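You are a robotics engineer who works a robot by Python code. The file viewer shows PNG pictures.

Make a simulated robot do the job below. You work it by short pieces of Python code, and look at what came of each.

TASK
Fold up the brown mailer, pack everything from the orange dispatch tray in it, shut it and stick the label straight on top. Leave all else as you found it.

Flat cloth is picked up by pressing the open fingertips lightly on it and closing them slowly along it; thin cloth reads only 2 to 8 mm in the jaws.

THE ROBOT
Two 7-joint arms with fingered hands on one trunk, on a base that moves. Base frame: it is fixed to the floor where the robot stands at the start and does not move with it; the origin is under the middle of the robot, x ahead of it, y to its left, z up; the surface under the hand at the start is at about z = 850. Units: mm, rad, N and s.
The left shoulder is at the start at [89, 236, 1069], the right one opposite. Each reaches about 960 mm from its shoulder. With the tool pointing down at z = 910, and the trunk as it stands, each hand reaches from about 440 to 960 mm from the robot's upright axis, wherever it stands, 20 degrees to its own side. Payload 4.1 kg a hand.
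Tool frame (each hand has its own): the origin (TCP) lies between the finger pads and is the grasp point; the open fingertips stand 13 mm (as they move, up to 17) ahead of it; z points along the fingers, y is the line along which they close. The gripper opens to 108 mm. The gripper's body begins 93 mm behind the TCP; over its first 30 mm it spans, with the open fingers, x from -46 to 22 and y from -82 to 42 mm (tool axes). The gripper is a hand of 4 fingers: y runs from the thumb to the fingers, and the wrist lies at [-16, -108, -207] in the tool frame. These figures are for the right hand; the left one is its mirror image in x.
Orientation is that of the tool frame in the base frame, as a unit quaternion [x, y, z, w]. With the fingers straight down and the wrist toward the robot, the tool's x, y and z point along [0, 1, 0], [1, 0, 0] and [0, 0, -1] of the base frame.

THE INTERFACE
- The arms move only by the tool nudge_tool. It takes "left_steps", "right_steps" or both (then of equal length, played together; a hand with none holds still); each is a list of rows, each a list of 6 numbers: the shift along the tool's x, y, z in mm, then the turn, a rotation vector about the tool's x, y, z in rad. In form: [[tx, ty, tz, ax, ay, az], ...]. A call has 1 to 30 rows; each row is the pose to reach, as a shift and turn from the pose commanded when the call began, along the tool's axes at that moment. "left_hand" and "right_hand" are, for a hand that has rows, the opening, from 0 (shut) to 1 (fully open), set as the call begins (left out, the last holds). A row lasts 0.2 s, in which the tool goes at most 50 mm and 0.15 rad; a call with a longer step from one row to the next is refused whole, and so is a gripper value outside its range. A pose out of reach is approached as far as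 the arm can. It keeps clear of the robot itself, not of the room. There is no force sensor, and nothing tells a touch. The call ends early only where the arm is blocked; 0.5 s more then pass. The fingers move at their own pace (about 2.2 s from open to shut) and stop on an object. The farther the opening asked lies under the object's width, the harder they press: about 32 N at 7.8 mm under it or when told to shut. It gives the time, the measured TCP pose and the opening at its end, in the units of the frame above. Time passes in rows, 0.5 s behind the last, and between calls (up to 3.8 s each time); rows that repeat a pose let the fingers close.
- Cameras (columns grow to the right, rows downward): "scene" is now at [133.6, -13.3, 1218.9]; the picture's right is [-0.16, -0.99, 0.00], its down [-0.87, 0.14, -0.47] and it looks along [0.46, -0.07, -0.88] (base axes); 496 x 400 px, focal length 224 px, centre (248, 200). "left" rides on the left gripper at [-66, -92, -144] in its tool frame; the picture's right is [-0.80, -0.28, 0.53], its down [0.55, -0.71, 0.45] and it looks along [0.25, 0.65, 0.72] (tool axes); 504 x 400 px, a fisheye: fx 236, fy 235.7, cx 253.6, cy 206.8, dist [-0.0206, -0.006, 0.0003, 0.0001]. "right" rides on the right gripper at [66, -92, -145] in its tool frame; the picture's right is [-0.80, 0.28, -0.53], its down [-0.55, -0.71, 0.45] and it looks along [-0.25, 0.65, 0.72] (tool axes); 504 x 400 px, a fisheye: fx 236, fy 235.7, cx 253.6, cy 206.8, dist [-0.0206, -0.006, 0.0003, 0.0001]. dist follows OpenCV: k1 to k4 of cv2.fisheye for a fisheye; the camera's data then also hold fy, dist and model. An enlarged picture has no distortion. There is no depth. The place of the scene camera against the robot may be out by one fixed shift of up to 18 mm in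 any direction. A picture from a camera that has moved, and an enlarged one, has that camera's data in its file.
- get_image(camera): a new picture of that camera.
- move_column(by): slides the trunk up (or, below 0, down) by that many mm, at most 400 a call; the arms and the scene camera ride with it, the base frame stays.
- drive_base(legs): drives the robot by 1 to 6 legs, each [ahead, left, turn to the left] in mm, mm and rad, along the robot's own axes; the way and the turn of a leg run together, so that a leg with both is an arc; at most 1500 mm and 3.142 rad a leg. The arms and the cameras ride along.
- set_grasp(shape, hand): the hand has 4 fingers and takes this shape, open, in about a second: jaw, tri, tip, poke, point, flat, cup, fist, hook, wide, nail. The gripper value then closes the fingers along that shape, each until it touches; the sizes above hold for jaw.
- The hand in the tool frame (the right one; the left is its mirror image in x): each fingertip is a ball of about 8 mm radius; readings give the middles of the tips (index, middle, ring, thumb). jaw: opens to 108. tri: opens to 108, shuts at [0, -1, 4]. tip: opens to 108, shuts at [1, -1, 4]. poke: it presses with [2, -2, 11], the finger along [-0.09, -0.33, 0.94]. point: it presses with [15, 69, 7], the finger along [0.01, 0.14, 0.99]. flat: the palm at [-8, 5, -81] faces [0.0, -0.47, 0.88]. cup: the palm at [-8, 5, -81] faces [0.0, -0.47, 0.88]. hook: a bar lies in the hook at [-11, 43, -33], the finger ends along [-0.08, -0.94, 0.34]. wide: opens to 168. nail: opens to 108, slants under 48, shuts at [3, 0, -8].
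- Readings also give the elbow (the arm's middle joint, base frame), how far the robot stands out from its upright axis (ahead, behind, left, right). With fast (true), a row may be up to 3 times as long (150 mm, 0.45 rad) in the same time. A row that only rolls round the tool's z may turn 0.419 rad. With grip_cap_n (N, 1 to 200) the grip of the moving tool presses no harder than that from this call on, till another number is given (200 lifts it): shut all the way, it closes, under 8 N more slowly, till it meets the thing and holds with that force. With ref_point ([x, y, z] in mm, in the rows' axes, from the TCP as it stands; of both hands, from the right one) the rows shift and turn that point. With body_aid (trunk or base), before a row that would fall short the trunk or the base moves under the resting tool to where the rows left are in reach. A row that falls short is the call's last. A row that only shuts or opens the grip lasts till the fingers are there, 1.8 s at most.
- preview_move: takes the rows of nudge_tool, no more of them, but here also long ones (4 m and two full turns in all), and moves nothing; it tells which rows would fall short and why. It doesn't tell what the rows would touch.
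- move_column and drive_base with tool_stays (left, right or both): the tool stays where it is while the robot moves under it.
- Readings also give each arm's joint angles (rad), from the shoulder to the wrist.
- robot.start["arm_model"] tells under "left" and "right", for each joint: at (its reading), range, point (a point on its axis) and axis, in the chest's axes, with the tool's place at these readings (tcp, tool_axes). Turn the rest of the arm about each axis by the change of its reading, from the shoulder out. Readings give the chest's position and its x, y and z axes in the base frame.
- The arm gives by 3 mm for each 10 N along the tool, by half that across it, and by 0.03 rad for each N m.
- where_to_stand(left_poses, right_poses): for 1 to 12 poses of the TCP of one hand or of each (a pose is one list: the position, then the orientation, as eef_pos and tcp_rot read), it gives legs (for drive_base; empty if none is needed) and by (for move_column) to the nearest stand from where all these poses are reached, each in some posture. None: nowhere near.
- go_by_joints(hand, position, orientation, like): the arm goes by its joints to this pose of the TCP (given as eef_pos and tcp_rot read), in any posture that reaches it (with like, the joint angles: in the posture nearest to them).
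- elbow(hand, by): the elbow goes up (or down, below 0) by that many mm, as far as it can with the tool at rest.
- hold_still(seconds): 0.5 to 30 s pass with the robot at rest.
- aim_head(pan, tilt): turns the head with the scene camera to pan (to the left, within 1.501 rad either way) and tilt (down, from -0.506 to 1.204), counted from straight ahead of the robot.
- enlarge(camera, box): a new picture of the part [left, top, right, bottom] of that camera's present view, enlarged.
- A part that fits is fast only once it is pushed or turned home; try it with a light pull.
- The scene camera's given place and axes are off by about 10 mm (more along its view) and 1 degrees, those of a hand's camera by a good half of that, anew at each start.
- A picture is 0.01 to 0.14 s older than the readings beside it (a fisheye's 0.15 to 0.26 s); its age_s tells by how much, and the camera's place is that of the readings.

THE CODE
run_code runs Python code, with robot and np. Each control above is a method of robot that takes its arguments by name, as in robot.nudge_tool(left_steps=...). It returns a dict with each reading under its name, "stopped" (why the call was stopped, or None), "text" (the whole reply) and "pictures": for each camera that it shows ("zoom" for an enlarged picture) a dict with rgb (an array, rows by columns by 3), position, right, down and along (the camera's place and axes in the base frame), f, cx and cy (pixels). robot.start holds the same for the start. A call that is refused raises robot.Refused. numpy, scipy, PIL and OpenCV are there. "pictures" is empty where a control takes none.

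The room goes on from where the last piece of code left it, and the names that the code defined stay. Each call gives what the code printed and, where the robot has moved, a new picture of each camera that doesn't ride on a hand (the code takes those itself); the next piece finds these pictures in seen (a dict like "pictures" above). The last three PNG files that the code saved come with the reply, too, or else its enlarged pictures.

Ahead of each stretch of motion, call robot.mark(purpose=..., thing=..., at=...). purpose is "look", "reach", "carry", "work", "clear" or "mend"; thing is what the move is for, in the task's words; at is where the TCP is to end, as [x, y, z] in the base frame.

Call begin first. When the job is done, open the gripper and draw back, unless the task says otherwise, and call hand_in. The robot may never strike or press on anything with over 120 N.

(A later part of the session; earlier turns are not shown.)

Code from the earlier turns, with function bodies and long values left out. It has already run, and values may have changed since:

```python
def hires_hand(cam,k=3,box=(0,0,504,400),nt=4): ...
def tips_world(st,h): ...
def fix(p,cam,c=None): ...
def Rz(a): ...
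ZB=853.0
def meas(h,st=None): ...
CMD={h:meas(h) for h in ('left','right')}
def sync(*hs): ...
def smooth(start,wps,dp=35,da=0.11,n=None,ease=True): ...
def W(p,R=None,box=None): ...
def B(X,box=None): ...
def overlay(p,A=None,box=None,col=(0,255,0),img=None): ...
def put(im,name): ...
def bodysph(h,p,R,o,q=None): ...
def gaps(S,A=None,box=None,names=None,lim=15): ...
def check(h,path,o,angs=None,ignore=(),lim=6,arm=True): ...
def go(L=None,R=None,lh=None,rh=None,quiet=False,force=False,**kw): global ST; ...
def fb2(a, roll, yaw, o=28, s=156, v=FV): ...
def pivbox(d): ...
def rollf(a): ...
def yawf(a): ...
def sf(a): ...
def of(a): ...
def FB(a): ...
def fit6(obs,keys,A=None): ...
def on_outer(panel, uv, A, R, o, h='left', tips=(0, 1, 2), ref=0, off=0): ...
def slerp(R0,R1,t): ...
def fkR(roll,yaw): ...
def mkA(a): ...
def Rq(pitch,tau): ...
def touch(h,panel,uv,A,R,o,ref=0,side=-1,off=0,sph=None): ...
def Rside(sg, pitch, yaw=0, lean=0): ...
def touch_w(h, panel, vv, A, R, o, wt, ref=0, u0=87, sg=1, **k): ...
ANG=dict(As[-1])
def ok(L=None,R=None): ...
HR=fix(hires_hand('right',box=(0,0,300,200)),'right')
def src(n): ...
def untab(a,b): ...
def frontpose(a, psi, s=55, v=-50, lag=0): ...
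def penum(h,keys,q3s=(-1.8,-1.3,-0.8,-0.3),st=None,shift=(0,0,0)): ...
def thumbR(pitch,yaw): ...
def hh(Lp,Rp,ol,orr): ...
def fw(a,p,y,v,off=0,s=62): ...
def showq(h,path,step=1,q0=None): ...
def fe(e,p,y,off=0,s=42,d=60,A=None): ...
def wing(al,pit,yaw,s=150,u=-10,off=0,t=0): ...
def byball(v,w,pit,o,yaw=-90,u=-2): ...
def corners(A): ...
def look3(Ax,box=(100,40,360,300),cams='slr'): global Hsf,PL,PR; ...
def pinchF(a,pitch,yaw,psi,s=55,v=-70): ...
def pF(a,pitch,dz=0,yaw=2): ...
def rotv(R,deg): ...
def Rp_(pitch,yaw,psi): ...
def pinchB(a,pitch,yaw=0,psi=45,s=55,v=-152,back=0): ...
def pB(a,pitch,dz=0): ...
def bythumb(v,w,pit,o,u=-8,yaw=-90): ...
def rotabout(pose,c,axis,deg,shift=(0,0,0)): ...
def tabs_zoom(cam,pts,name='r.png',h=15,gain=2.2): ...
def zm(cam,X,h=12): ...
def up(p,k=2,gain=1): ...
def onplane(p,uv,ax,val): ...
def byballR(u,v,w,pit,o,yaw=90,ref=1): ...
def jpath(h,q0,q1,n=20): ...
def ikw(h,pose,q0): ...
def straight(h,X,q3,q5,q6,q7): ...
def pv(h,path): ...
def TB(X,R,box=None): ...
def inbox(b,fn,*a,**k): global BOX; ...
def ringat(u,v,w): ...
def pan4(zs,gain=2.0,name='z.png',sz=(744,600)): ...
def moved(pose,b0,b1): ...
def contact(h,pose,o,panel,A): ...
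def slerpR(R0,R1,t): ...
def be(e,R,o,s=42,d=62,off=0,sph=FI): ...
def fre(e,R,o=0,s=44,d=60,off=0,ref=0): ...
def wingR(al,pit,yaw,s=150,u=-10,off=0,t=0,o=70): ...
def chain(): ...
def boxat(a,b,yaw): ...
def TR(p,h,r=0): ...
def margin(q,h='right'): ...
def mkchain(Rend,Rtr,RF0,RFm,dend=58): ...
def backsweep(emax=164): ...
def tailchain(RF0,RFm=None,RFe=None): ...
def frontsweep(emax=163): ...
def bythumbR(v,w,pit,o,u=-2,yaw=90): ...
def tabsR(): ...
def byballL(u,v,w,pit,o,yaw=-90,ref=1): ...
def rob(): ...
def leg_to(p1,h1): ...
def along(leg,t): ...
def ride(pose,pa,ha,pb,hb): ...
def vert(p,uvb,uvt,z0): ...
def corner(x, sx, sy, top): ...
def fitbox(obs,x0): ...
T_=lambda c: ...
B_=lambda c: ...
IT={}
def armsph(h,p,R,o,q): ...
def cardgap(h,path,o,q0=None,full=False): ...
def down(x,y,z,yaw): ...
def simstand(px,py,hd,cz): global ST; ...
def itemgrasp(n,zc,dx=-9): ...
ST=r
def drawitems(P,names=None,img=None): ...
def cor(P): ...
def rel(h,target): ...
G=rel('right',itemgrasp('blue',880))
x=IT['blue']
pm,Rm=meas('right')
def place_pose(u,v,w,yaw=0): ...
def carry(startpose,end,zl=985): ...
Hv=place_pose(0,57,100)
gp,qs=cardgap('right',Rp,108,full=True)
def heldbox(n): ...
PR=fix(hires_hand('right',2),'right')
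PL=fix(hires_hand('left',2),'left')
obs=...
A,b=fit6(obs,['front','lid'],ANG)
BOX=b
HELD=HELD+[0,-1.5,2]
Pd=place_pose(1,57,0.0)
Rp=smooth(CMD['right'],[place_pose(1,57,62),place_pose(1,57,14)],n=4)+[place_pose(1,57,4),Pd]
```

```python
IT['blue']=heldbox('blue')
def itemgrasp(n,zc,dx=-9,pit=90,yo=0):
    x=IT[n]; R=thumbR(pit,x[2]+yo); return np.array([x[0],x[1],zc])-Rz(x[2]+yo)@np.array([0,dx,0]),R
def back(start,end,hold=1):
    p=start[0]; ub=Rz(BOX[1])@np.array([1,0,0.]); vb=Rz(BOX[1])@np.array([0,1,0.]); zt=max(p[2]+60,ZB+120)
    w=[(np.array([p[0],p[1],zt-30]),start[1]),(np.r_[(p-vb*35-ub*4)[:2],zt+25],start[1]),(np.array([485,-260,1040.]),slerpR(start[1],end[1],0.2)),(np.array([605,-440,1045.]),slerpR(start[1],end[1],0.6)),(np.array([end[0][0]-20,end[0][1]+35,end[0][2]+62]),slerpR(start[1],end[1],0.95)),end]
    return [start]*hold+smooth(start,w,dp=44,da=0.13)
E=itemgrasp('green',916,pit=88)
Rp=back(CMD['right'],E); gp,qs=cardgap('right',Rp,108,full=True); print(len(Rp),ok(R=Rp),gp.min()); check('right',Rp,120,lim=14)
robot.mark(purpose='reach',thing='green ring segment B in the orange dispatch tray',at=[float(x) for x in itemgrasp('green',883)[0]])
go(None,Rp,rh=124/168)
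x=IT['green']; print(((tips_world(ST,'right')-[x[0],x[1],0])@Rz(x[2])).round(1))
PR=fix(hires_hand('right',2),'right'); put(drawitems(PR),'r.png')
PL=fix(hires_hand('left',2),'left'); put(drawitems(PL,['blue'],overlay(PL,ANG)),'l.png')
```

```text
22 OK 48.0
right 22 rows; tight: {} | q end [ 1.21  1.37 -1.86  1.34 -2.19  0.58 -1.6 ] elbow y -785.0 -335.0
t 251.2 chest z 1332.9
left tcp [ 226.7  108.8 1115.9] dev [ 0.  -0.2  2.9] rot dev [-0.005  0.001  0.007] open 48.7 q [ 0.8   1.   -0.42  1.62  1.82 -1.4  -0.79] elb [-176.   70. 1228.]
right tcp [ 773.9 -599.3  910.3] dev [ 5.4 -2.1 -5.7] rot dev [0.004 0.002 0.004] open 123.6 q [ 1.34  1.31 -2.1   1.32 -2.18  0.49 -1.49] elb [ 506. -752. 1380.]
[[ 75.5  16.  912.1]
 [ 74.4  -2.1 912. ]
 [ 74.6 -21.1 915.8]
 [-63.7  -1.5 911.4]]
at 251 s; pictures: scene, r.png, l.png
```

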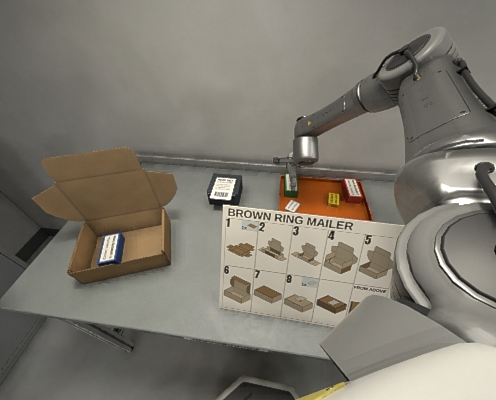

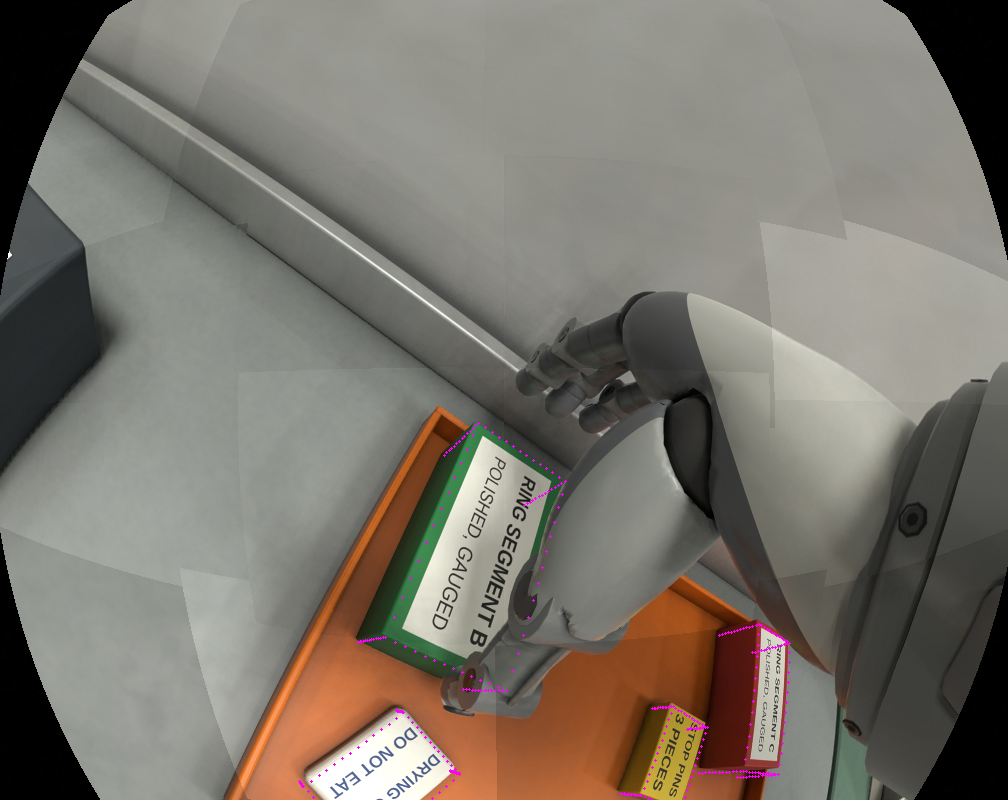

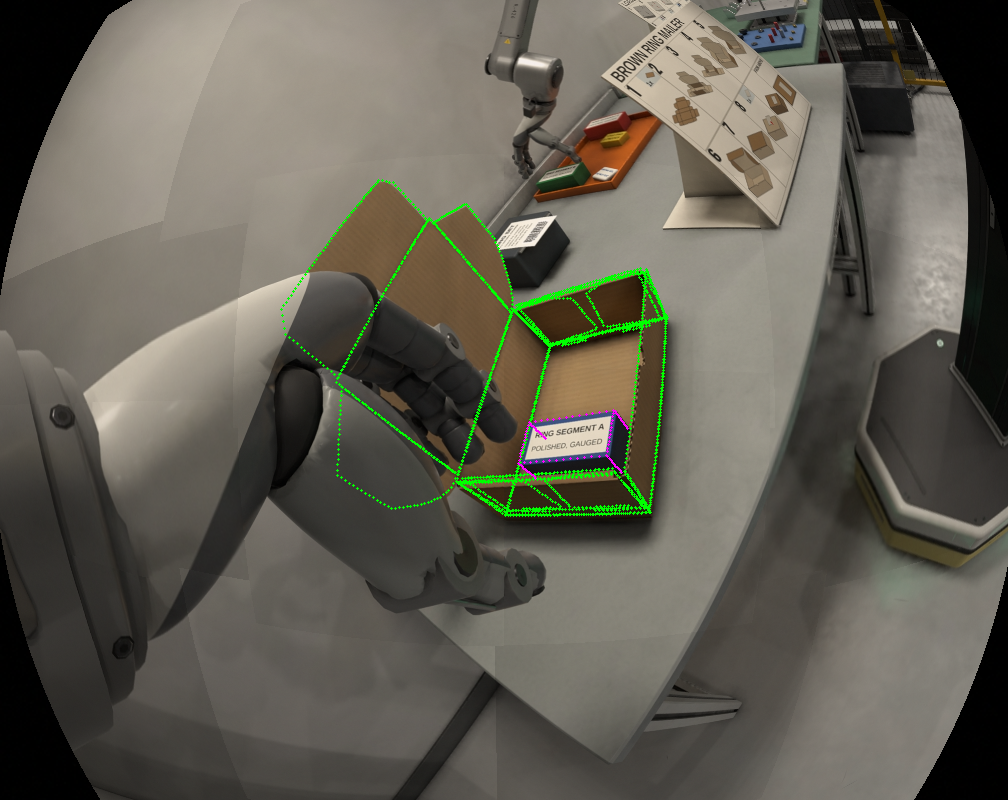

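```python
def pick(n,zc,**k):
    global HELD,HR
    G=rel('right',itemgrasp(n,zc,**k))
    go(None,smooth(CMD['right'],[G],n=2),quiet=True)
    go(None,[G]*2,rh=0,quiet=True)
    x=IT[n]; print('open',ST['right_opening'],((tips_world(ST,'right')-[x[0],x[1],0])@Rz(x[2])).round(1).tolist())
    pm,Rm=meas('right'); HELD=Rm.T@(np.array([x[0],x[1],x[5]])-pm); HELD[1]=-1.5+0.0*HELD[1]; HR=Rm.T@Rz(x[2]); print('held',HELD.round(1))
def place_pose(u,v,w,yaw=0):
    X,Ri=W((u,v,w),Rz(yaw)); R=Ri@HR.T; return X-R@HELD,R
def heldbox(n):
    pm,Rm=meas('right'); c=pm+Rm@HELD; x=IT[n].copy(); x[0],x[1],x[5]=c; Ri=Rm@HR; x[2]=np.degrees(np.arctan2(Ri[1,0],Ri[0,0])); return x
def bring(n,u,v,w,yaw=0):
    end=place_pose(u,v,w,yaw); mid=place_pose(u,v,max(112,w+45),yaw); s=CMD['right']; p=s[0]
    off=np.array([-3,2,1.])
    w_=[(p+[0,0,45],s[1]),(np.array([p[0]-25,p[1]+45,985.]),slerpR(s[1],end[1],0.1)),(np.array([605,-440,1045.]),slerpR(s[1],end[1],0.5)),(np.array([485,-260,1040.]),slerpR(s[1],end[1],0.85)),mid,end]
    Rp=smooth(s,w_,dp=44,da=0.13); gp=cardgap('right',Rp,108); print(len(Rp),'card',gp.min()); check('right',Rp,108,lim=14); assert gp.min()>30
    robot.mark(purpose='carry',thing=NAMES[n],at=[float(x) for x in end[0]])
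    go(None,Rp); IT[n]=heldbox(n); print('item at',B(IT[n][[0,1,5]]).round(1),round(IT[n][2]-BOX[1],1))
NAMES={'blue':'blue ring segment A','green':'green ring segment B','red':'red ring segment C','yellow':'yellow stop pins','gel':'drying gel sachet'}
def pics(names):
    global PR,PL
    PR=fix(hires_hand('right',2),'right'); put(drawitems(PR,names,overlay(PR,ANG)),'r.png')
    PL=up(zm('left',W((0,0,30)),h=70),2,1.3); put(drawitems(PL,names),'l.png')
pick('green',883,pit=88)
bring('green',1,0,48); pics(['blue','green'])
```

```text
open 103.9 [[63.3, 20.2, 884.6], [59.8, 1.9, 882.3], [59.9, -17.0, 887.1], [-59.9, 3.4, 881.7]]
held [-11.4  -1.5  30.6]
20 card 45.0
right 20 rows; tight: {} | q end [ 1.52  0.26 -1.76  1.1  -2.15  1.16 -1.33] elbow y -784.0 -377.0
t 259.3 chest z 1331.7
left tcp [ 226.3  108.3 1115.9] dev [-0.4 -0.7  2.9] rot dev [-0.006  0.     0.007] open 48.7 q [ 0.8   1.   -0.42  1.63  1.82 -1.4  -0.79] elb [-172.   68. 1230.]
right tcp [429.8 -57.  932.6] dev [ 5.1 -1.6  0.9] rot dev [ 0.006 -0.001 -0.   ] open 103.9 q [ 1.55  0.27 -1.8   1.13 -2.12  1.14 -1.29] elb [ 404. -380. 1325.]
item at [ 5.4 -2.9 48.8] -0.0
at 259 s; pictures: scene, r.png, l.png
```

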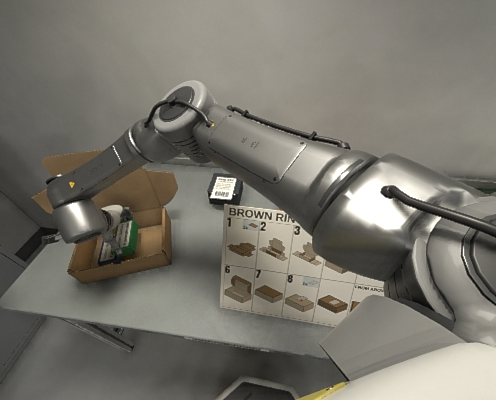

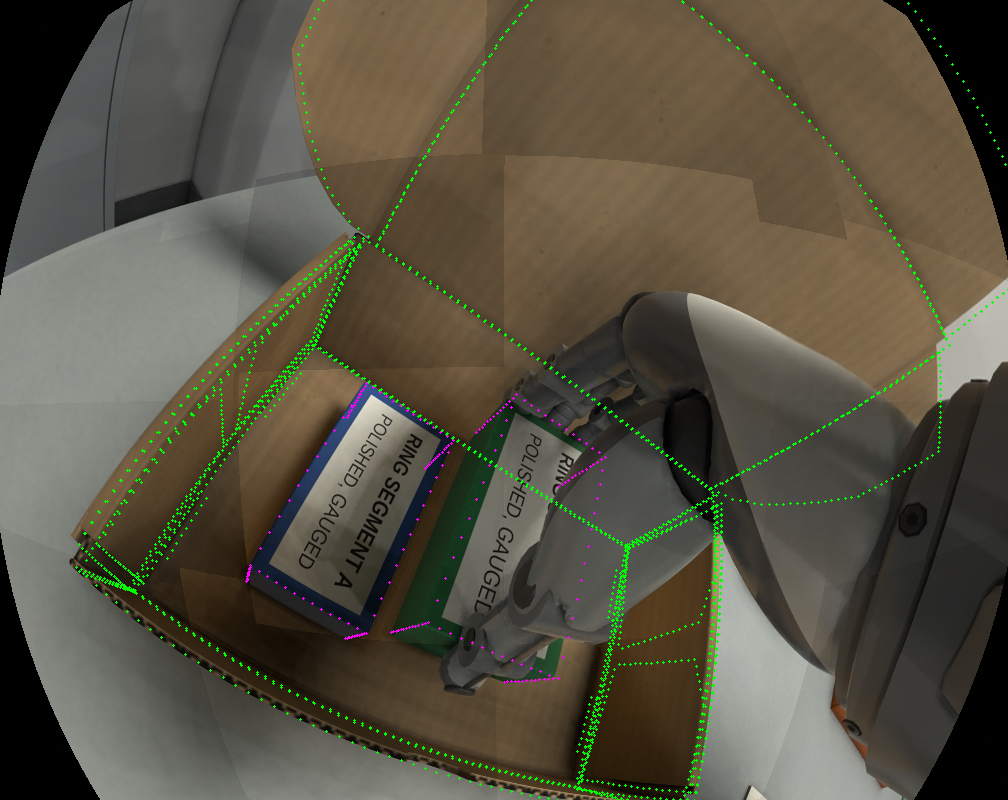

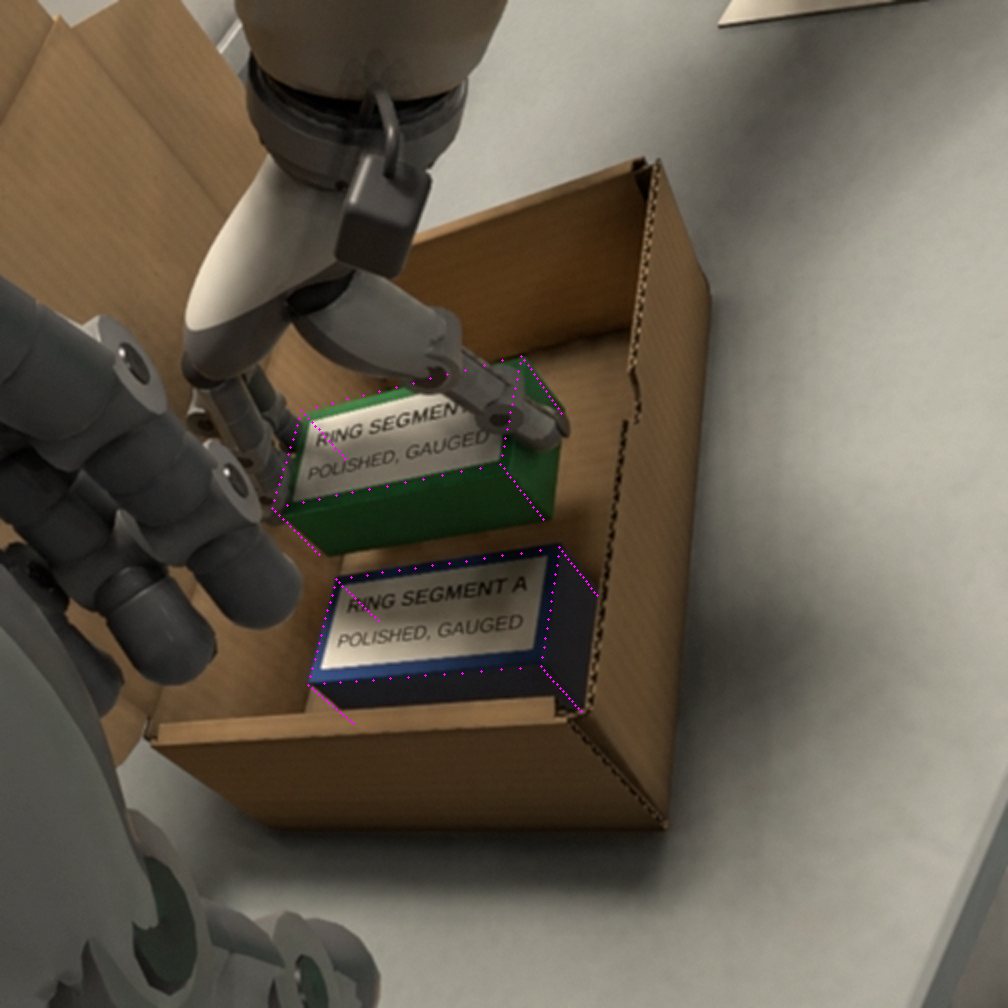

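```python
def setdown(n,u,v,w,yaw=0,nr=3):
    P=rel('right',place_pose(u,v,w,yaw)); P5=(P[0]+[0,0,5],P[1])
    go(None,smooth(CMD['right'],[P5],n=nr-1)+[P],quiet=True); IT[n]=heldbox(n); print(n,'down at',B(IT[n][[0,1,5]]).round(1))
def fetch(n,E,o,omax,zc):
    E=(E[0]-np.array([5,-2,-5.]),E[1])
    Rp=back(CMD['right'],E); gp,qs=cardgap('right',Rp,108,full=True); print(len(Rp),'card',gp.min(),qs[-1][0].round(2)); check('right',Rp,min(o,120),lim=10); assert gp.min()>30
    robot.mark(purpose='reach',thing=NAMES[n]+' in the orange dispatch tray',at=[float(IT[n][0]),float(IT[n][1]),zc])
    go(None,Rp,rh=o/omax)
    x=IT[n]; print(((tips_world(ST,'right')-[x[0],x[1],0])@Rz(x[2])).round(1).tolist())
    global PR
    PR=fix(hires_hand('right',2),'right'); put(drawitems(PR),'r.png')
setdown('green',3.5,1,0.3)
print(ok(R=back(CMD['right'],itemgrasp('red',916,pit=88))))
fetch('red',itemgrasp('red',914,pit=88),124,168,883)
```

```text
green down at [4.2 1.3 4.1]
OK
25 card 52.0 [ 0.95  1.68 -1.92  1.25 -1.82  0.12 -2.08]
right 25 rows; tight: {} | q end [ 0.95  1.68 -1.92  1.25 -1.82  0.12 -2.08] elbow y -912.0 -363.0
t 267.1 chest z 1331.5
left tcp [ 227.   107.  1117.5] dev [ 0.3 -2.   4.5] rot dev [-0.005  0.001  0.007] open 48.7 q [ 0.8   1.   -0.42  1.62  1.82 -1.4  -0.79] elb [-174.   68. 1227.]
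right tcp [ 755.2 -839.6  915.2] dev [ 7.1 -4.4 -3.8] rot dev [ 0.007 -0.003  0.005] open 124.0 q [ 1.12  1.65 -2.16  1.23 -1.79  0.06 -2.05] elb [ 447. -881. 1393.]
[[71.7, 16.3, 918.8], [72.2, -2.7, 918.1], [71.7, -21.1, 922.7], [-66.5, -2.0, 915.2]]
at 267 s; pictures: scene, r.png
```

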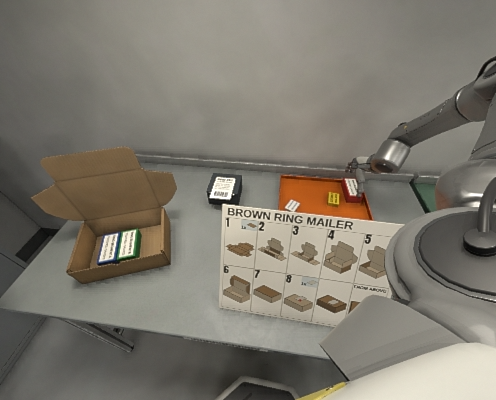

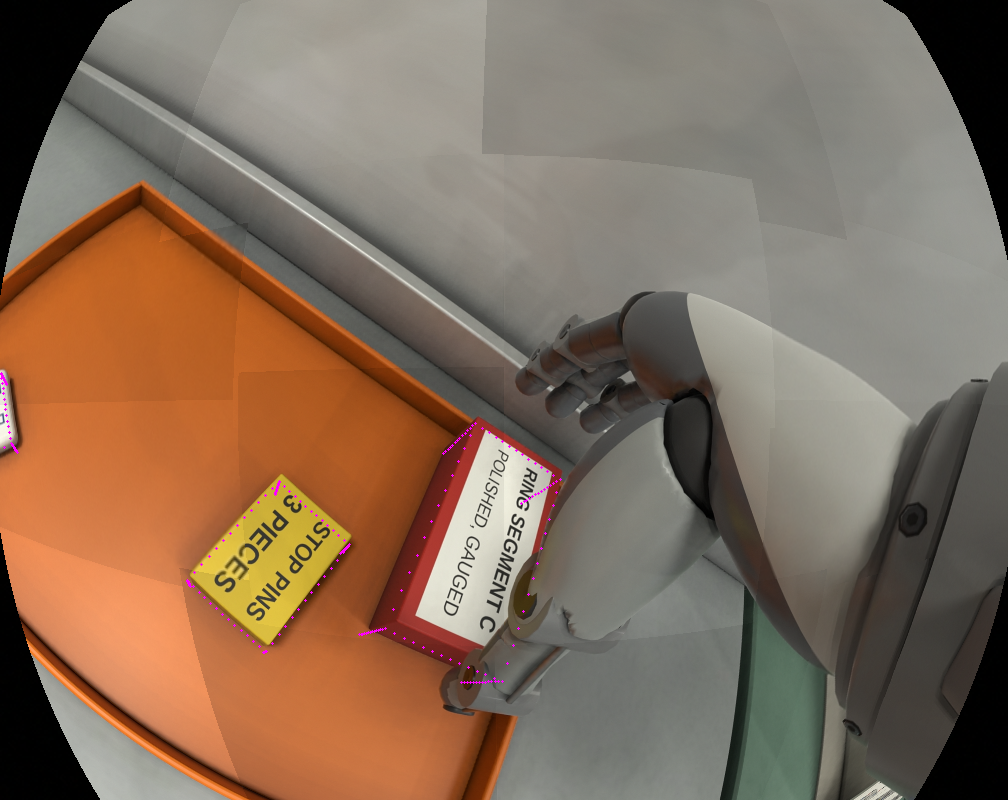

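```python
IT['green'][5]=ZB+0.5
IT['red'][:2]+=[2,-0.5]; IT['yellow'][:2]+=[2.5,0.5]
pick('red',883,pit=88)
bring('red',-2,-53,46); pics(['blue','green','red'])
```

```text
open 104.6 [[62.6, 17.9, 884.8], [60.2, -0.4, 882.8], [60.1, -19.2, 887.0], [-60.3, 1.6, 879.3]]
held [-8.8 -1.5 28.6]
23 card 52.0
right 23 rows; tight: {} | q end [ 1.53  0.39 -1.8   1.31 -2.2   1.17 -1.22] elbow y -919.0 -412.0
t 274.8 chest z 1333.6
left tcp [ 227.   109.8 1116.3] dev [0.3 0.8 3.3] rot dev [-0.006  0.     0.007] open 48.7 q [ 0.8   1.   -0.42  1.63  1.82 -1.4  -0.79] elb [-175.   68. 1228.]
right tcp [ 442.3 -111.3  928.5] dev [ 2.9 -2.2  0.8] rot dev [ 0.006  0.004 -0.   ] open 104.6 q [ 1.42  0.44 -1.63  1.37 -2.33  1.27 -1.28] elb [ 449. -436. 1301.]
item at [ -0.  -55.8  46.7] -0.0
at 275 s; pictures: scene, r.png, l.png
```

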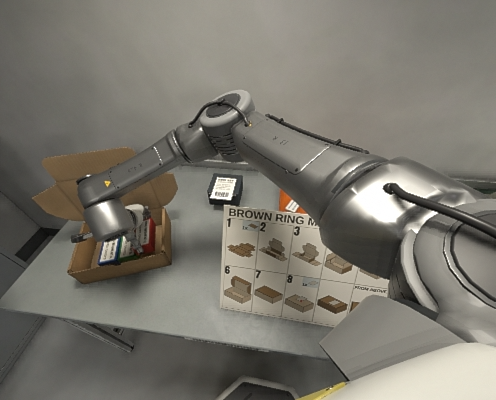

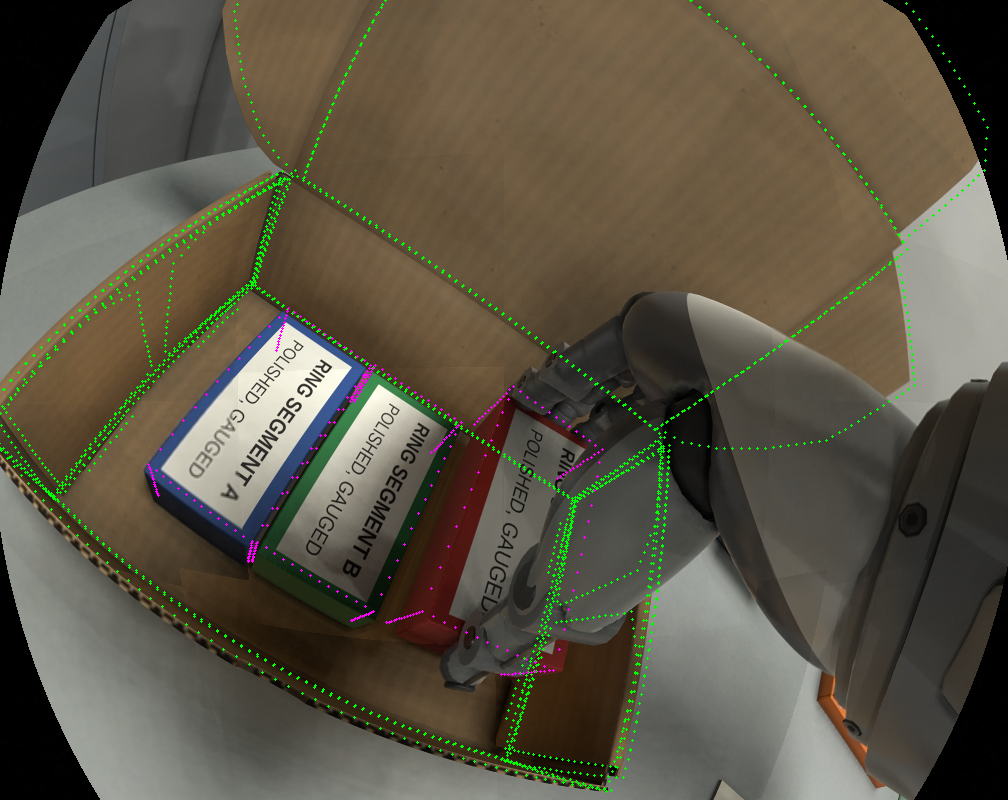

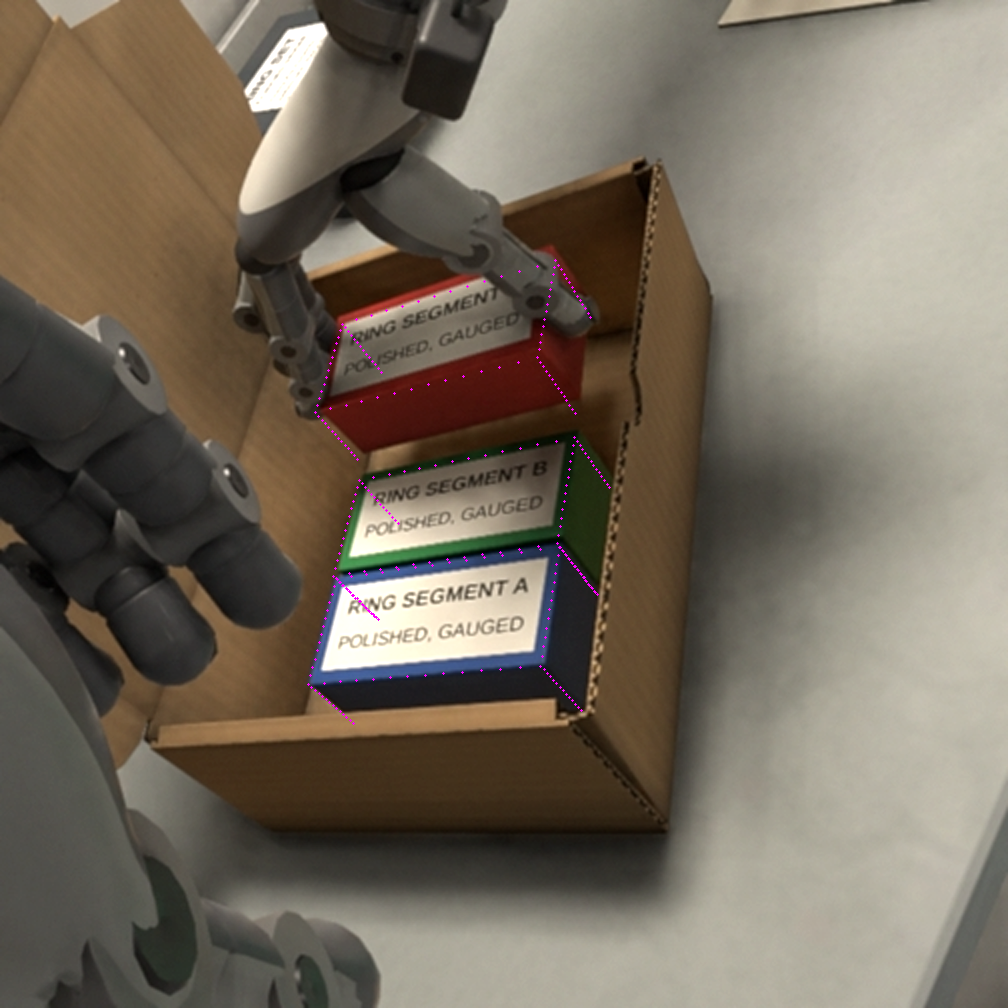

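```python
setdown('red',3.5,-53,0.0)
def fetch2(n,E,o1,o2,omax,zc,k=5):
    E=(E[0]-np.array([5,-2,-4.]),E[1])
    Rp=back(CMD['right'],E); gp,qs=cardgap('right',Rp,108,full=True); print(len(Rp),'card',gp.min(),qs[-1][0].round(2),ok(R=Rp)); assert gp.min()>30
    robot.mark(purpose='clear',thing='packed item',at=[float(x) for x in Rp[k-1][0]])
    go(None,Rp[:k],rh=o1/omax,quiet=True)
    robot.mark(purpose='reach',thing=NAMES[n]+' in the orange dispatch tray',at=[float(IT[n][0]),float(IT[n][1]),zc])
    go(None,Rp[k:],rh=o2/omax)
    x=IT[n]; print(ST['right_fingertips'],((tips_world(ST,'right')-[x[0],x[1],0])@Rz(x[2])).round(1).tolist())
    global PR
    PR=fix(hires_hand('right',2),'right'); put(drawitems(PR),'r.png')
IT['red'][5]=ZB+0.5
fetch2('yellow',itemgrasp('yellow',900,dx=0),122,76,168,869)
```

```text
red down at [  5.9 -53.5   3.4]
22 card 55.0 [ 0.99  1.64 -1.8   1.54 -2.34  0.54 -1.4 ] OK
t 282.9 chest z 1329.9
left tcp [ 227.5  107.8 1117.3] dev [ 0.8 -1.2  4.3] rot dev [-0.005  0.001  0.007] open 48.7 q [ 0.81  1.   -0.42  1.62  1.82 -1.41 -0.79] elb [-172.   72. 1226.]
right tcp [ 707.7 -771.7  899.9] dev [ 4.9 -3.2 -4.1] rot dev [ 0.004  0.001 -0.002] open 74.0 q [ 1.09  1.64 -1.92  1.54 -2.35  0.52 -1.36] elb [ 448. -876. 1389.]
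[[9.0, 45.0, 3.8], [-10.8, 46.2, 4.8], [-27.0, 45.6, 0.0], [-4.9, -46.2, 2.0]] [[45.2, 7.7, 896.1], [46.3, -12.1, 895.0], [45.7, -28.3, 899.7], [-46.0, -6.0, 898.0]]
at 283 s; pictures: scene, r.png
```

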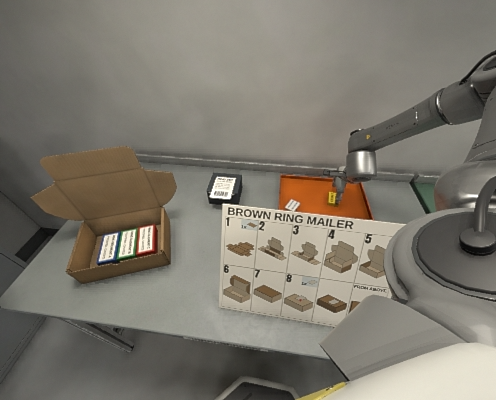

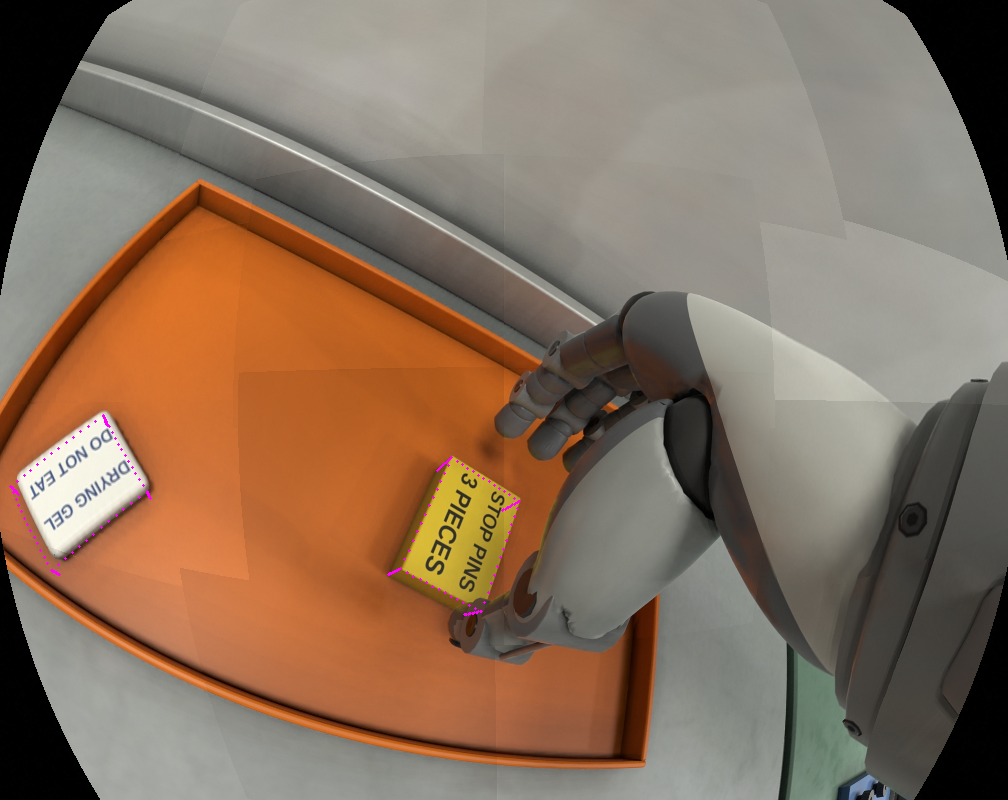

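```python
def pick(n,zc,bias=1.5,cap=None,**k):
    global HELD,HR
    T=itemgrasp(n,zc,**k); G=rel('right',(T[0]-[0,0,bias],T[1]))
    go(None,smooth(CMD['right'],[G],n=2),quiet=True); print('descent error',(meas('right')[0]-T[0]).round(1))
    G=rel('right',T)
    go(None,[G]*2,rh=0,quiet=True,**({'grip_cap_n':cap} if cap else {}))
    x=IT[n]; print('open',ST['right_opening'],((tips_world(ST,'right')-[x[0],x[1],0])@Rz(x[2])).round(1).tolist())
    pm,Rm=meas('right'); HELD=Rm.T@(np.array([x[0],x[1],x[5]])-pm); HELD[1]=0; HR=Rm.T@Rz(x[2]); print('held',HELD.round(1))
pick('yellow',868.5,dx=0,pit=88.5)
assert 45<ST['right_opening']<62
bring('yellow',0,-26,52); pics(['blue','green','red','yellow'])
```

```text
descent error [-0.8  1.4 -1.2]
open 58.2 [[36.5, 9.6, 864.4], [37.2, -9.7, 864.1], [35.6, -27.9, 867.9], [-37.1, -2.8, 865.0]]
held [-0.2  0.  12. ]
22 card 54.0
right 22 rows; tight: {} | q end [ 1.5   0.33 -1.78  1.21 -2.18  1.16 -1.28] elbow y -907.0 -401.0
t 290.3 chest z 1331.3
left tcp [ 226.6  107.8 1117.5] dev [-0.1 -1.2  4.5] rot dev [-0.006  0.     0.007] open 48.7 q [ 0.8   1.   -0.42  1.62  1.82 -1.4  -0.79] elb [-175.   68. 1228.]
right tcp [436.9 -94.8 915.8] dev [ 2.  -3.7 -1.2] rot dev [ 0.007 -0.002  0.002] open 46.8 q [ 1.41  0.38 -1.63  1.28 -2.31  1.25 -1.32] elb [ 435. -423. 1292.]
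item at [  0.7 -30.1  50.8] 0.1
at 290 s; pictures: scene, r.png, l.png
```

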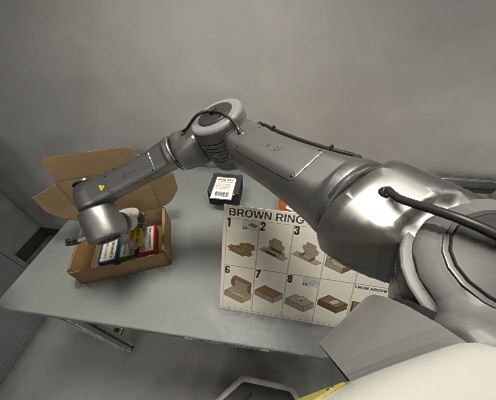

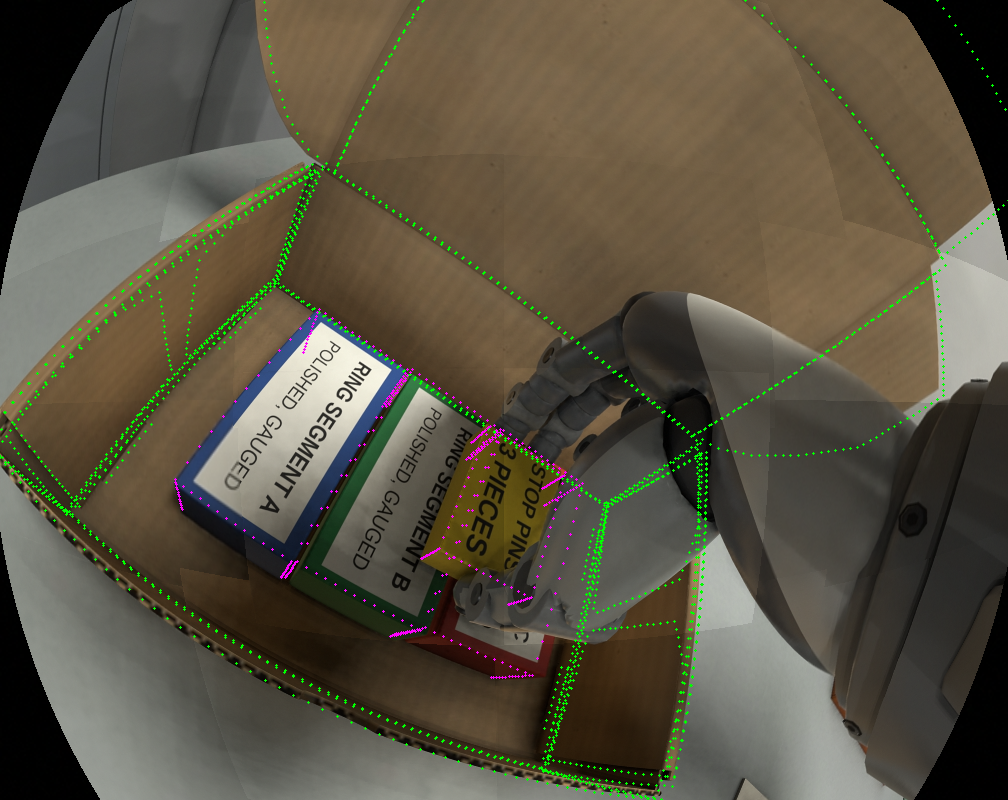

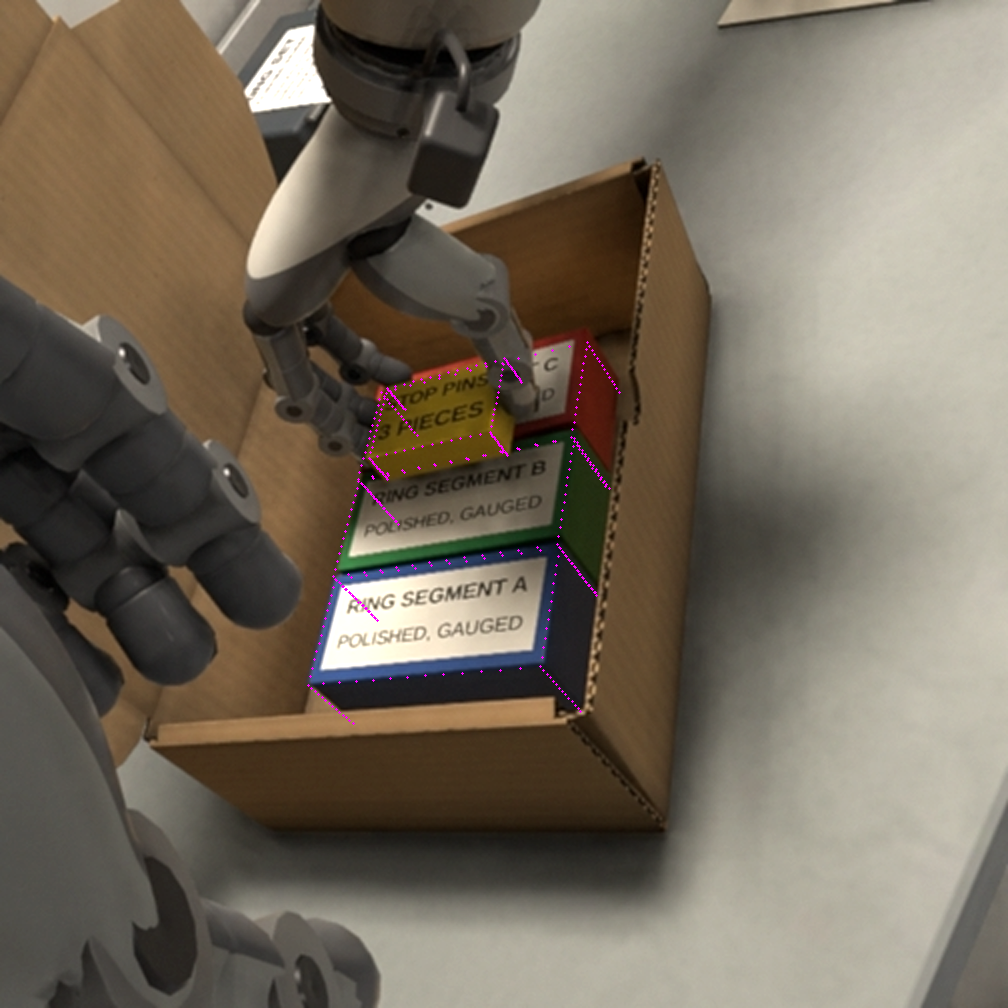

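```python
setdown('yellow',2,-28,35.5,nr=2); IT['yellow'][5]=ZB+36.5
IT['gel'][:2]+=[2,0]
fetch2('gel',itemgrasp('gel',902,dx=0,yo=90),72,56,168,866,k=4)
GZ=up(zm('right',np.array([662,-609,860.]),h=45),2,1.2); put(drawitems(GZ,['gel']),'z.png')
```

```text
yellow down at [  4.4 -27.8  38.6]
19 card 51.0 [-0.4   1.18  0.24  1.44 -1.84  0.72 -2.97] right hand would fall short: row 16, 17, 18, 19 (row 16: joint 7 at its end (1 is at the shoulder); short by 33.0 mm and 0.052 rad; another posture of the arm reaches the last pose; with body_aid the robot looks for a place from w
right hand would fall short: row 12, 13, 14, 15 (row 12: joint 7 at its end (1 is at the shoulder); short by 32.0 mm and 0.052 rad; another posture of the arm reaches the last pose; with body_aid the robot looks for a place from which the rows are in reach)
right fingertips at the last pose, as now bent (base frame): [[675.0, -567.0, 898.0], [691.0, -575.0, 898.0], [706.0, -584.0, 903.0], [644.0, -650.0, 899.0]]
Traceback (most recent call last):
  File "code213", line 4, in <module>
    fetch2('gel',itemgrasp('gel',902,dx=0,yo=90),72,56,168,866,k=4)
    ~~~~~~^^^^^^^^^^^^^^^^^^^^^^^^^^^^^^^^^^^^^^^^^^^^^^^^^^^^^^^^^
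  File "code211", line 9, in fetch2
    go(None,Rp[k:],rh=o2/omax)
    ~~^^^^^^^^^^^^^^^^^^^^^^^^
  File "code35", line 18, in go
    if 'every row is in reach' not in t or 'short' in t: print(t); raise RuntimeError('would fall short')
                                                                   ^^^^^^^^^^^^^^^^^^^^^^^^^^^^^^^^^^^^^^
RuntimeError: would fall short
at 294 s; pictures: scene
```

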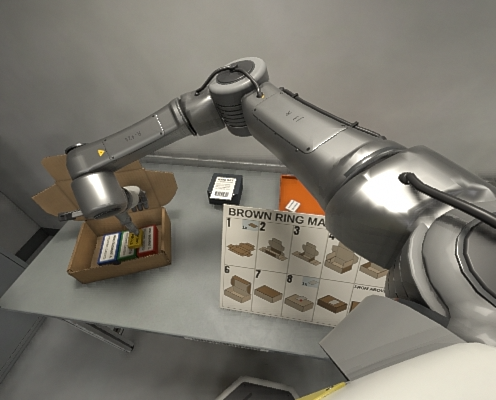

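```python
def back2(start,end,fr=(0.2,0.55,0.92),ydeg=None):
    y0=np.degrees(np.arctan2(start[1][1,1],start[1][0,1])); y1=ydeg
    f=lambda t: thumbR(90,y0+(y1-y0)*t)
    w=[(np.array([485,-260,1040.]),f(fr[0])),(np.array([605,-440,1045.]),f(fr[1])),(np.array([end[0][0]-8,end[0][1]+35,end[0][2]+62]),f(fr[2])),end]
    return smooth(start,w,dp=44,da=0.135)
print(B(CMD['right'][0]),ST['right_joint angles'])
for yo,fr in ((90,(1,1,1)),(90,(0,0,0.6)),(90,(0,-0.3,0.2)),(-90,(0.25,0.6,0.92))):
    E=itemgrasp('gel',905,dx=0,yo=yo); Rp=back2(CMD['right'],E,fr,IT['gel'][2]+yo); Rp+=[(E[0]-[0,0,40],E[1])]
    gp,qs=cardgap('right',Rp,60,full=True); print(yo,fr,len(Rp),ok(R=Rp)[:100],gp.min(),qs[-1][0].round(2))
```

```text
[ -2.631 -55.474 142.574] [1.511, 0.532, -1.6, 1.477, -2.229, 1.325, -1.321]
90 (1, 1, 1) 19 right hand would fall short: row 13, 14, 15, 16, 17, 18, 19 (row 13: joint 7 at its end (1 is at the 54.0 [ 1.3   1.37 -2.26  1.4  -2.53 -0.24 -1.99]
90 (0, 0, 0.6) 17 OK 60.0 [ 1.32  1.36 -2.3   1.39 -2.45 -0.26 -2.04]
90 (0, -0.3, 0.2) 19 OK 60.0 [ 1.32  1.36 -2.3   1.39 -2.46 -0.26 -2.04]
-90 (0.25, 0.6, 0.92) 21 OK 82.0 [ 1.13  1.04 -1.88  0.88 -1.31  1.48 -0.34]
at 294 s; pictures: scene
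```

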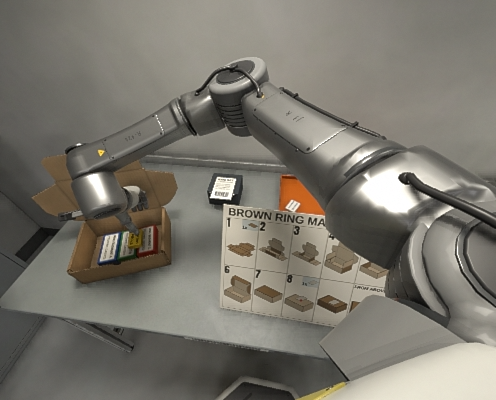

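```python
E=itemgrasp('gel',905,dx=0,yo=-90); E=(E[0]-np.array([5,-2,-4.]),E[1]); Rp=back2(CMD['right'],E,(0.25,0.6,0.92),IT['gel'][2]-90)
robot.mark(purpose='reach',thing='drying gel sachet in the orange dispatch tray',at=[662.,-609.,864.])
go(None,Rp,rh=56/168)
PR=fix(hires_hand('right',2),'right'); put(drawitems(PR,['gel']),'r.png')
GZ2=up(zm('right',np.array([662,-609,860.]),h=45),2,1.2); put(drawitems(GZ2,['gel']),'z.png')
GZ3=up(zm('left',np.array([662,-609,860.]),h=14),2,1.2); put(drawitems(GZ3,['gel']),'l.png')
print(ST['right_fingertips'])
```

```text
t 298.9 chest z 1332.2
left tcp [ 226.7  107.  1116.3] dev [ 0.  -2.   3.3] rot dev [-0.005  0.001  0.007] open 48.7 q [ 0.8   1.   -0.42  1.62  1.82 -1.4  -0.79] elb [-175.   68. 1228.]
right tcp [ 663.6 -608.5  905.6] dev [ 6.3 -1.2 -3.4] rot dev [0.002 0.001 0.001] open 56.3 q [ 1.03  1.13 -1.51  1.   -1.56  1.67 -0.28] elb [ 509. -723. 1283.]
[[9.0, 36.1, 3.9], [-8.8, 35.6, 3.9], [-26.9, 36.3, 0.2], [-3.4, -36.1, 3.4]]
at 299 s; pictures: scene, r.png, z.png, l.png
```

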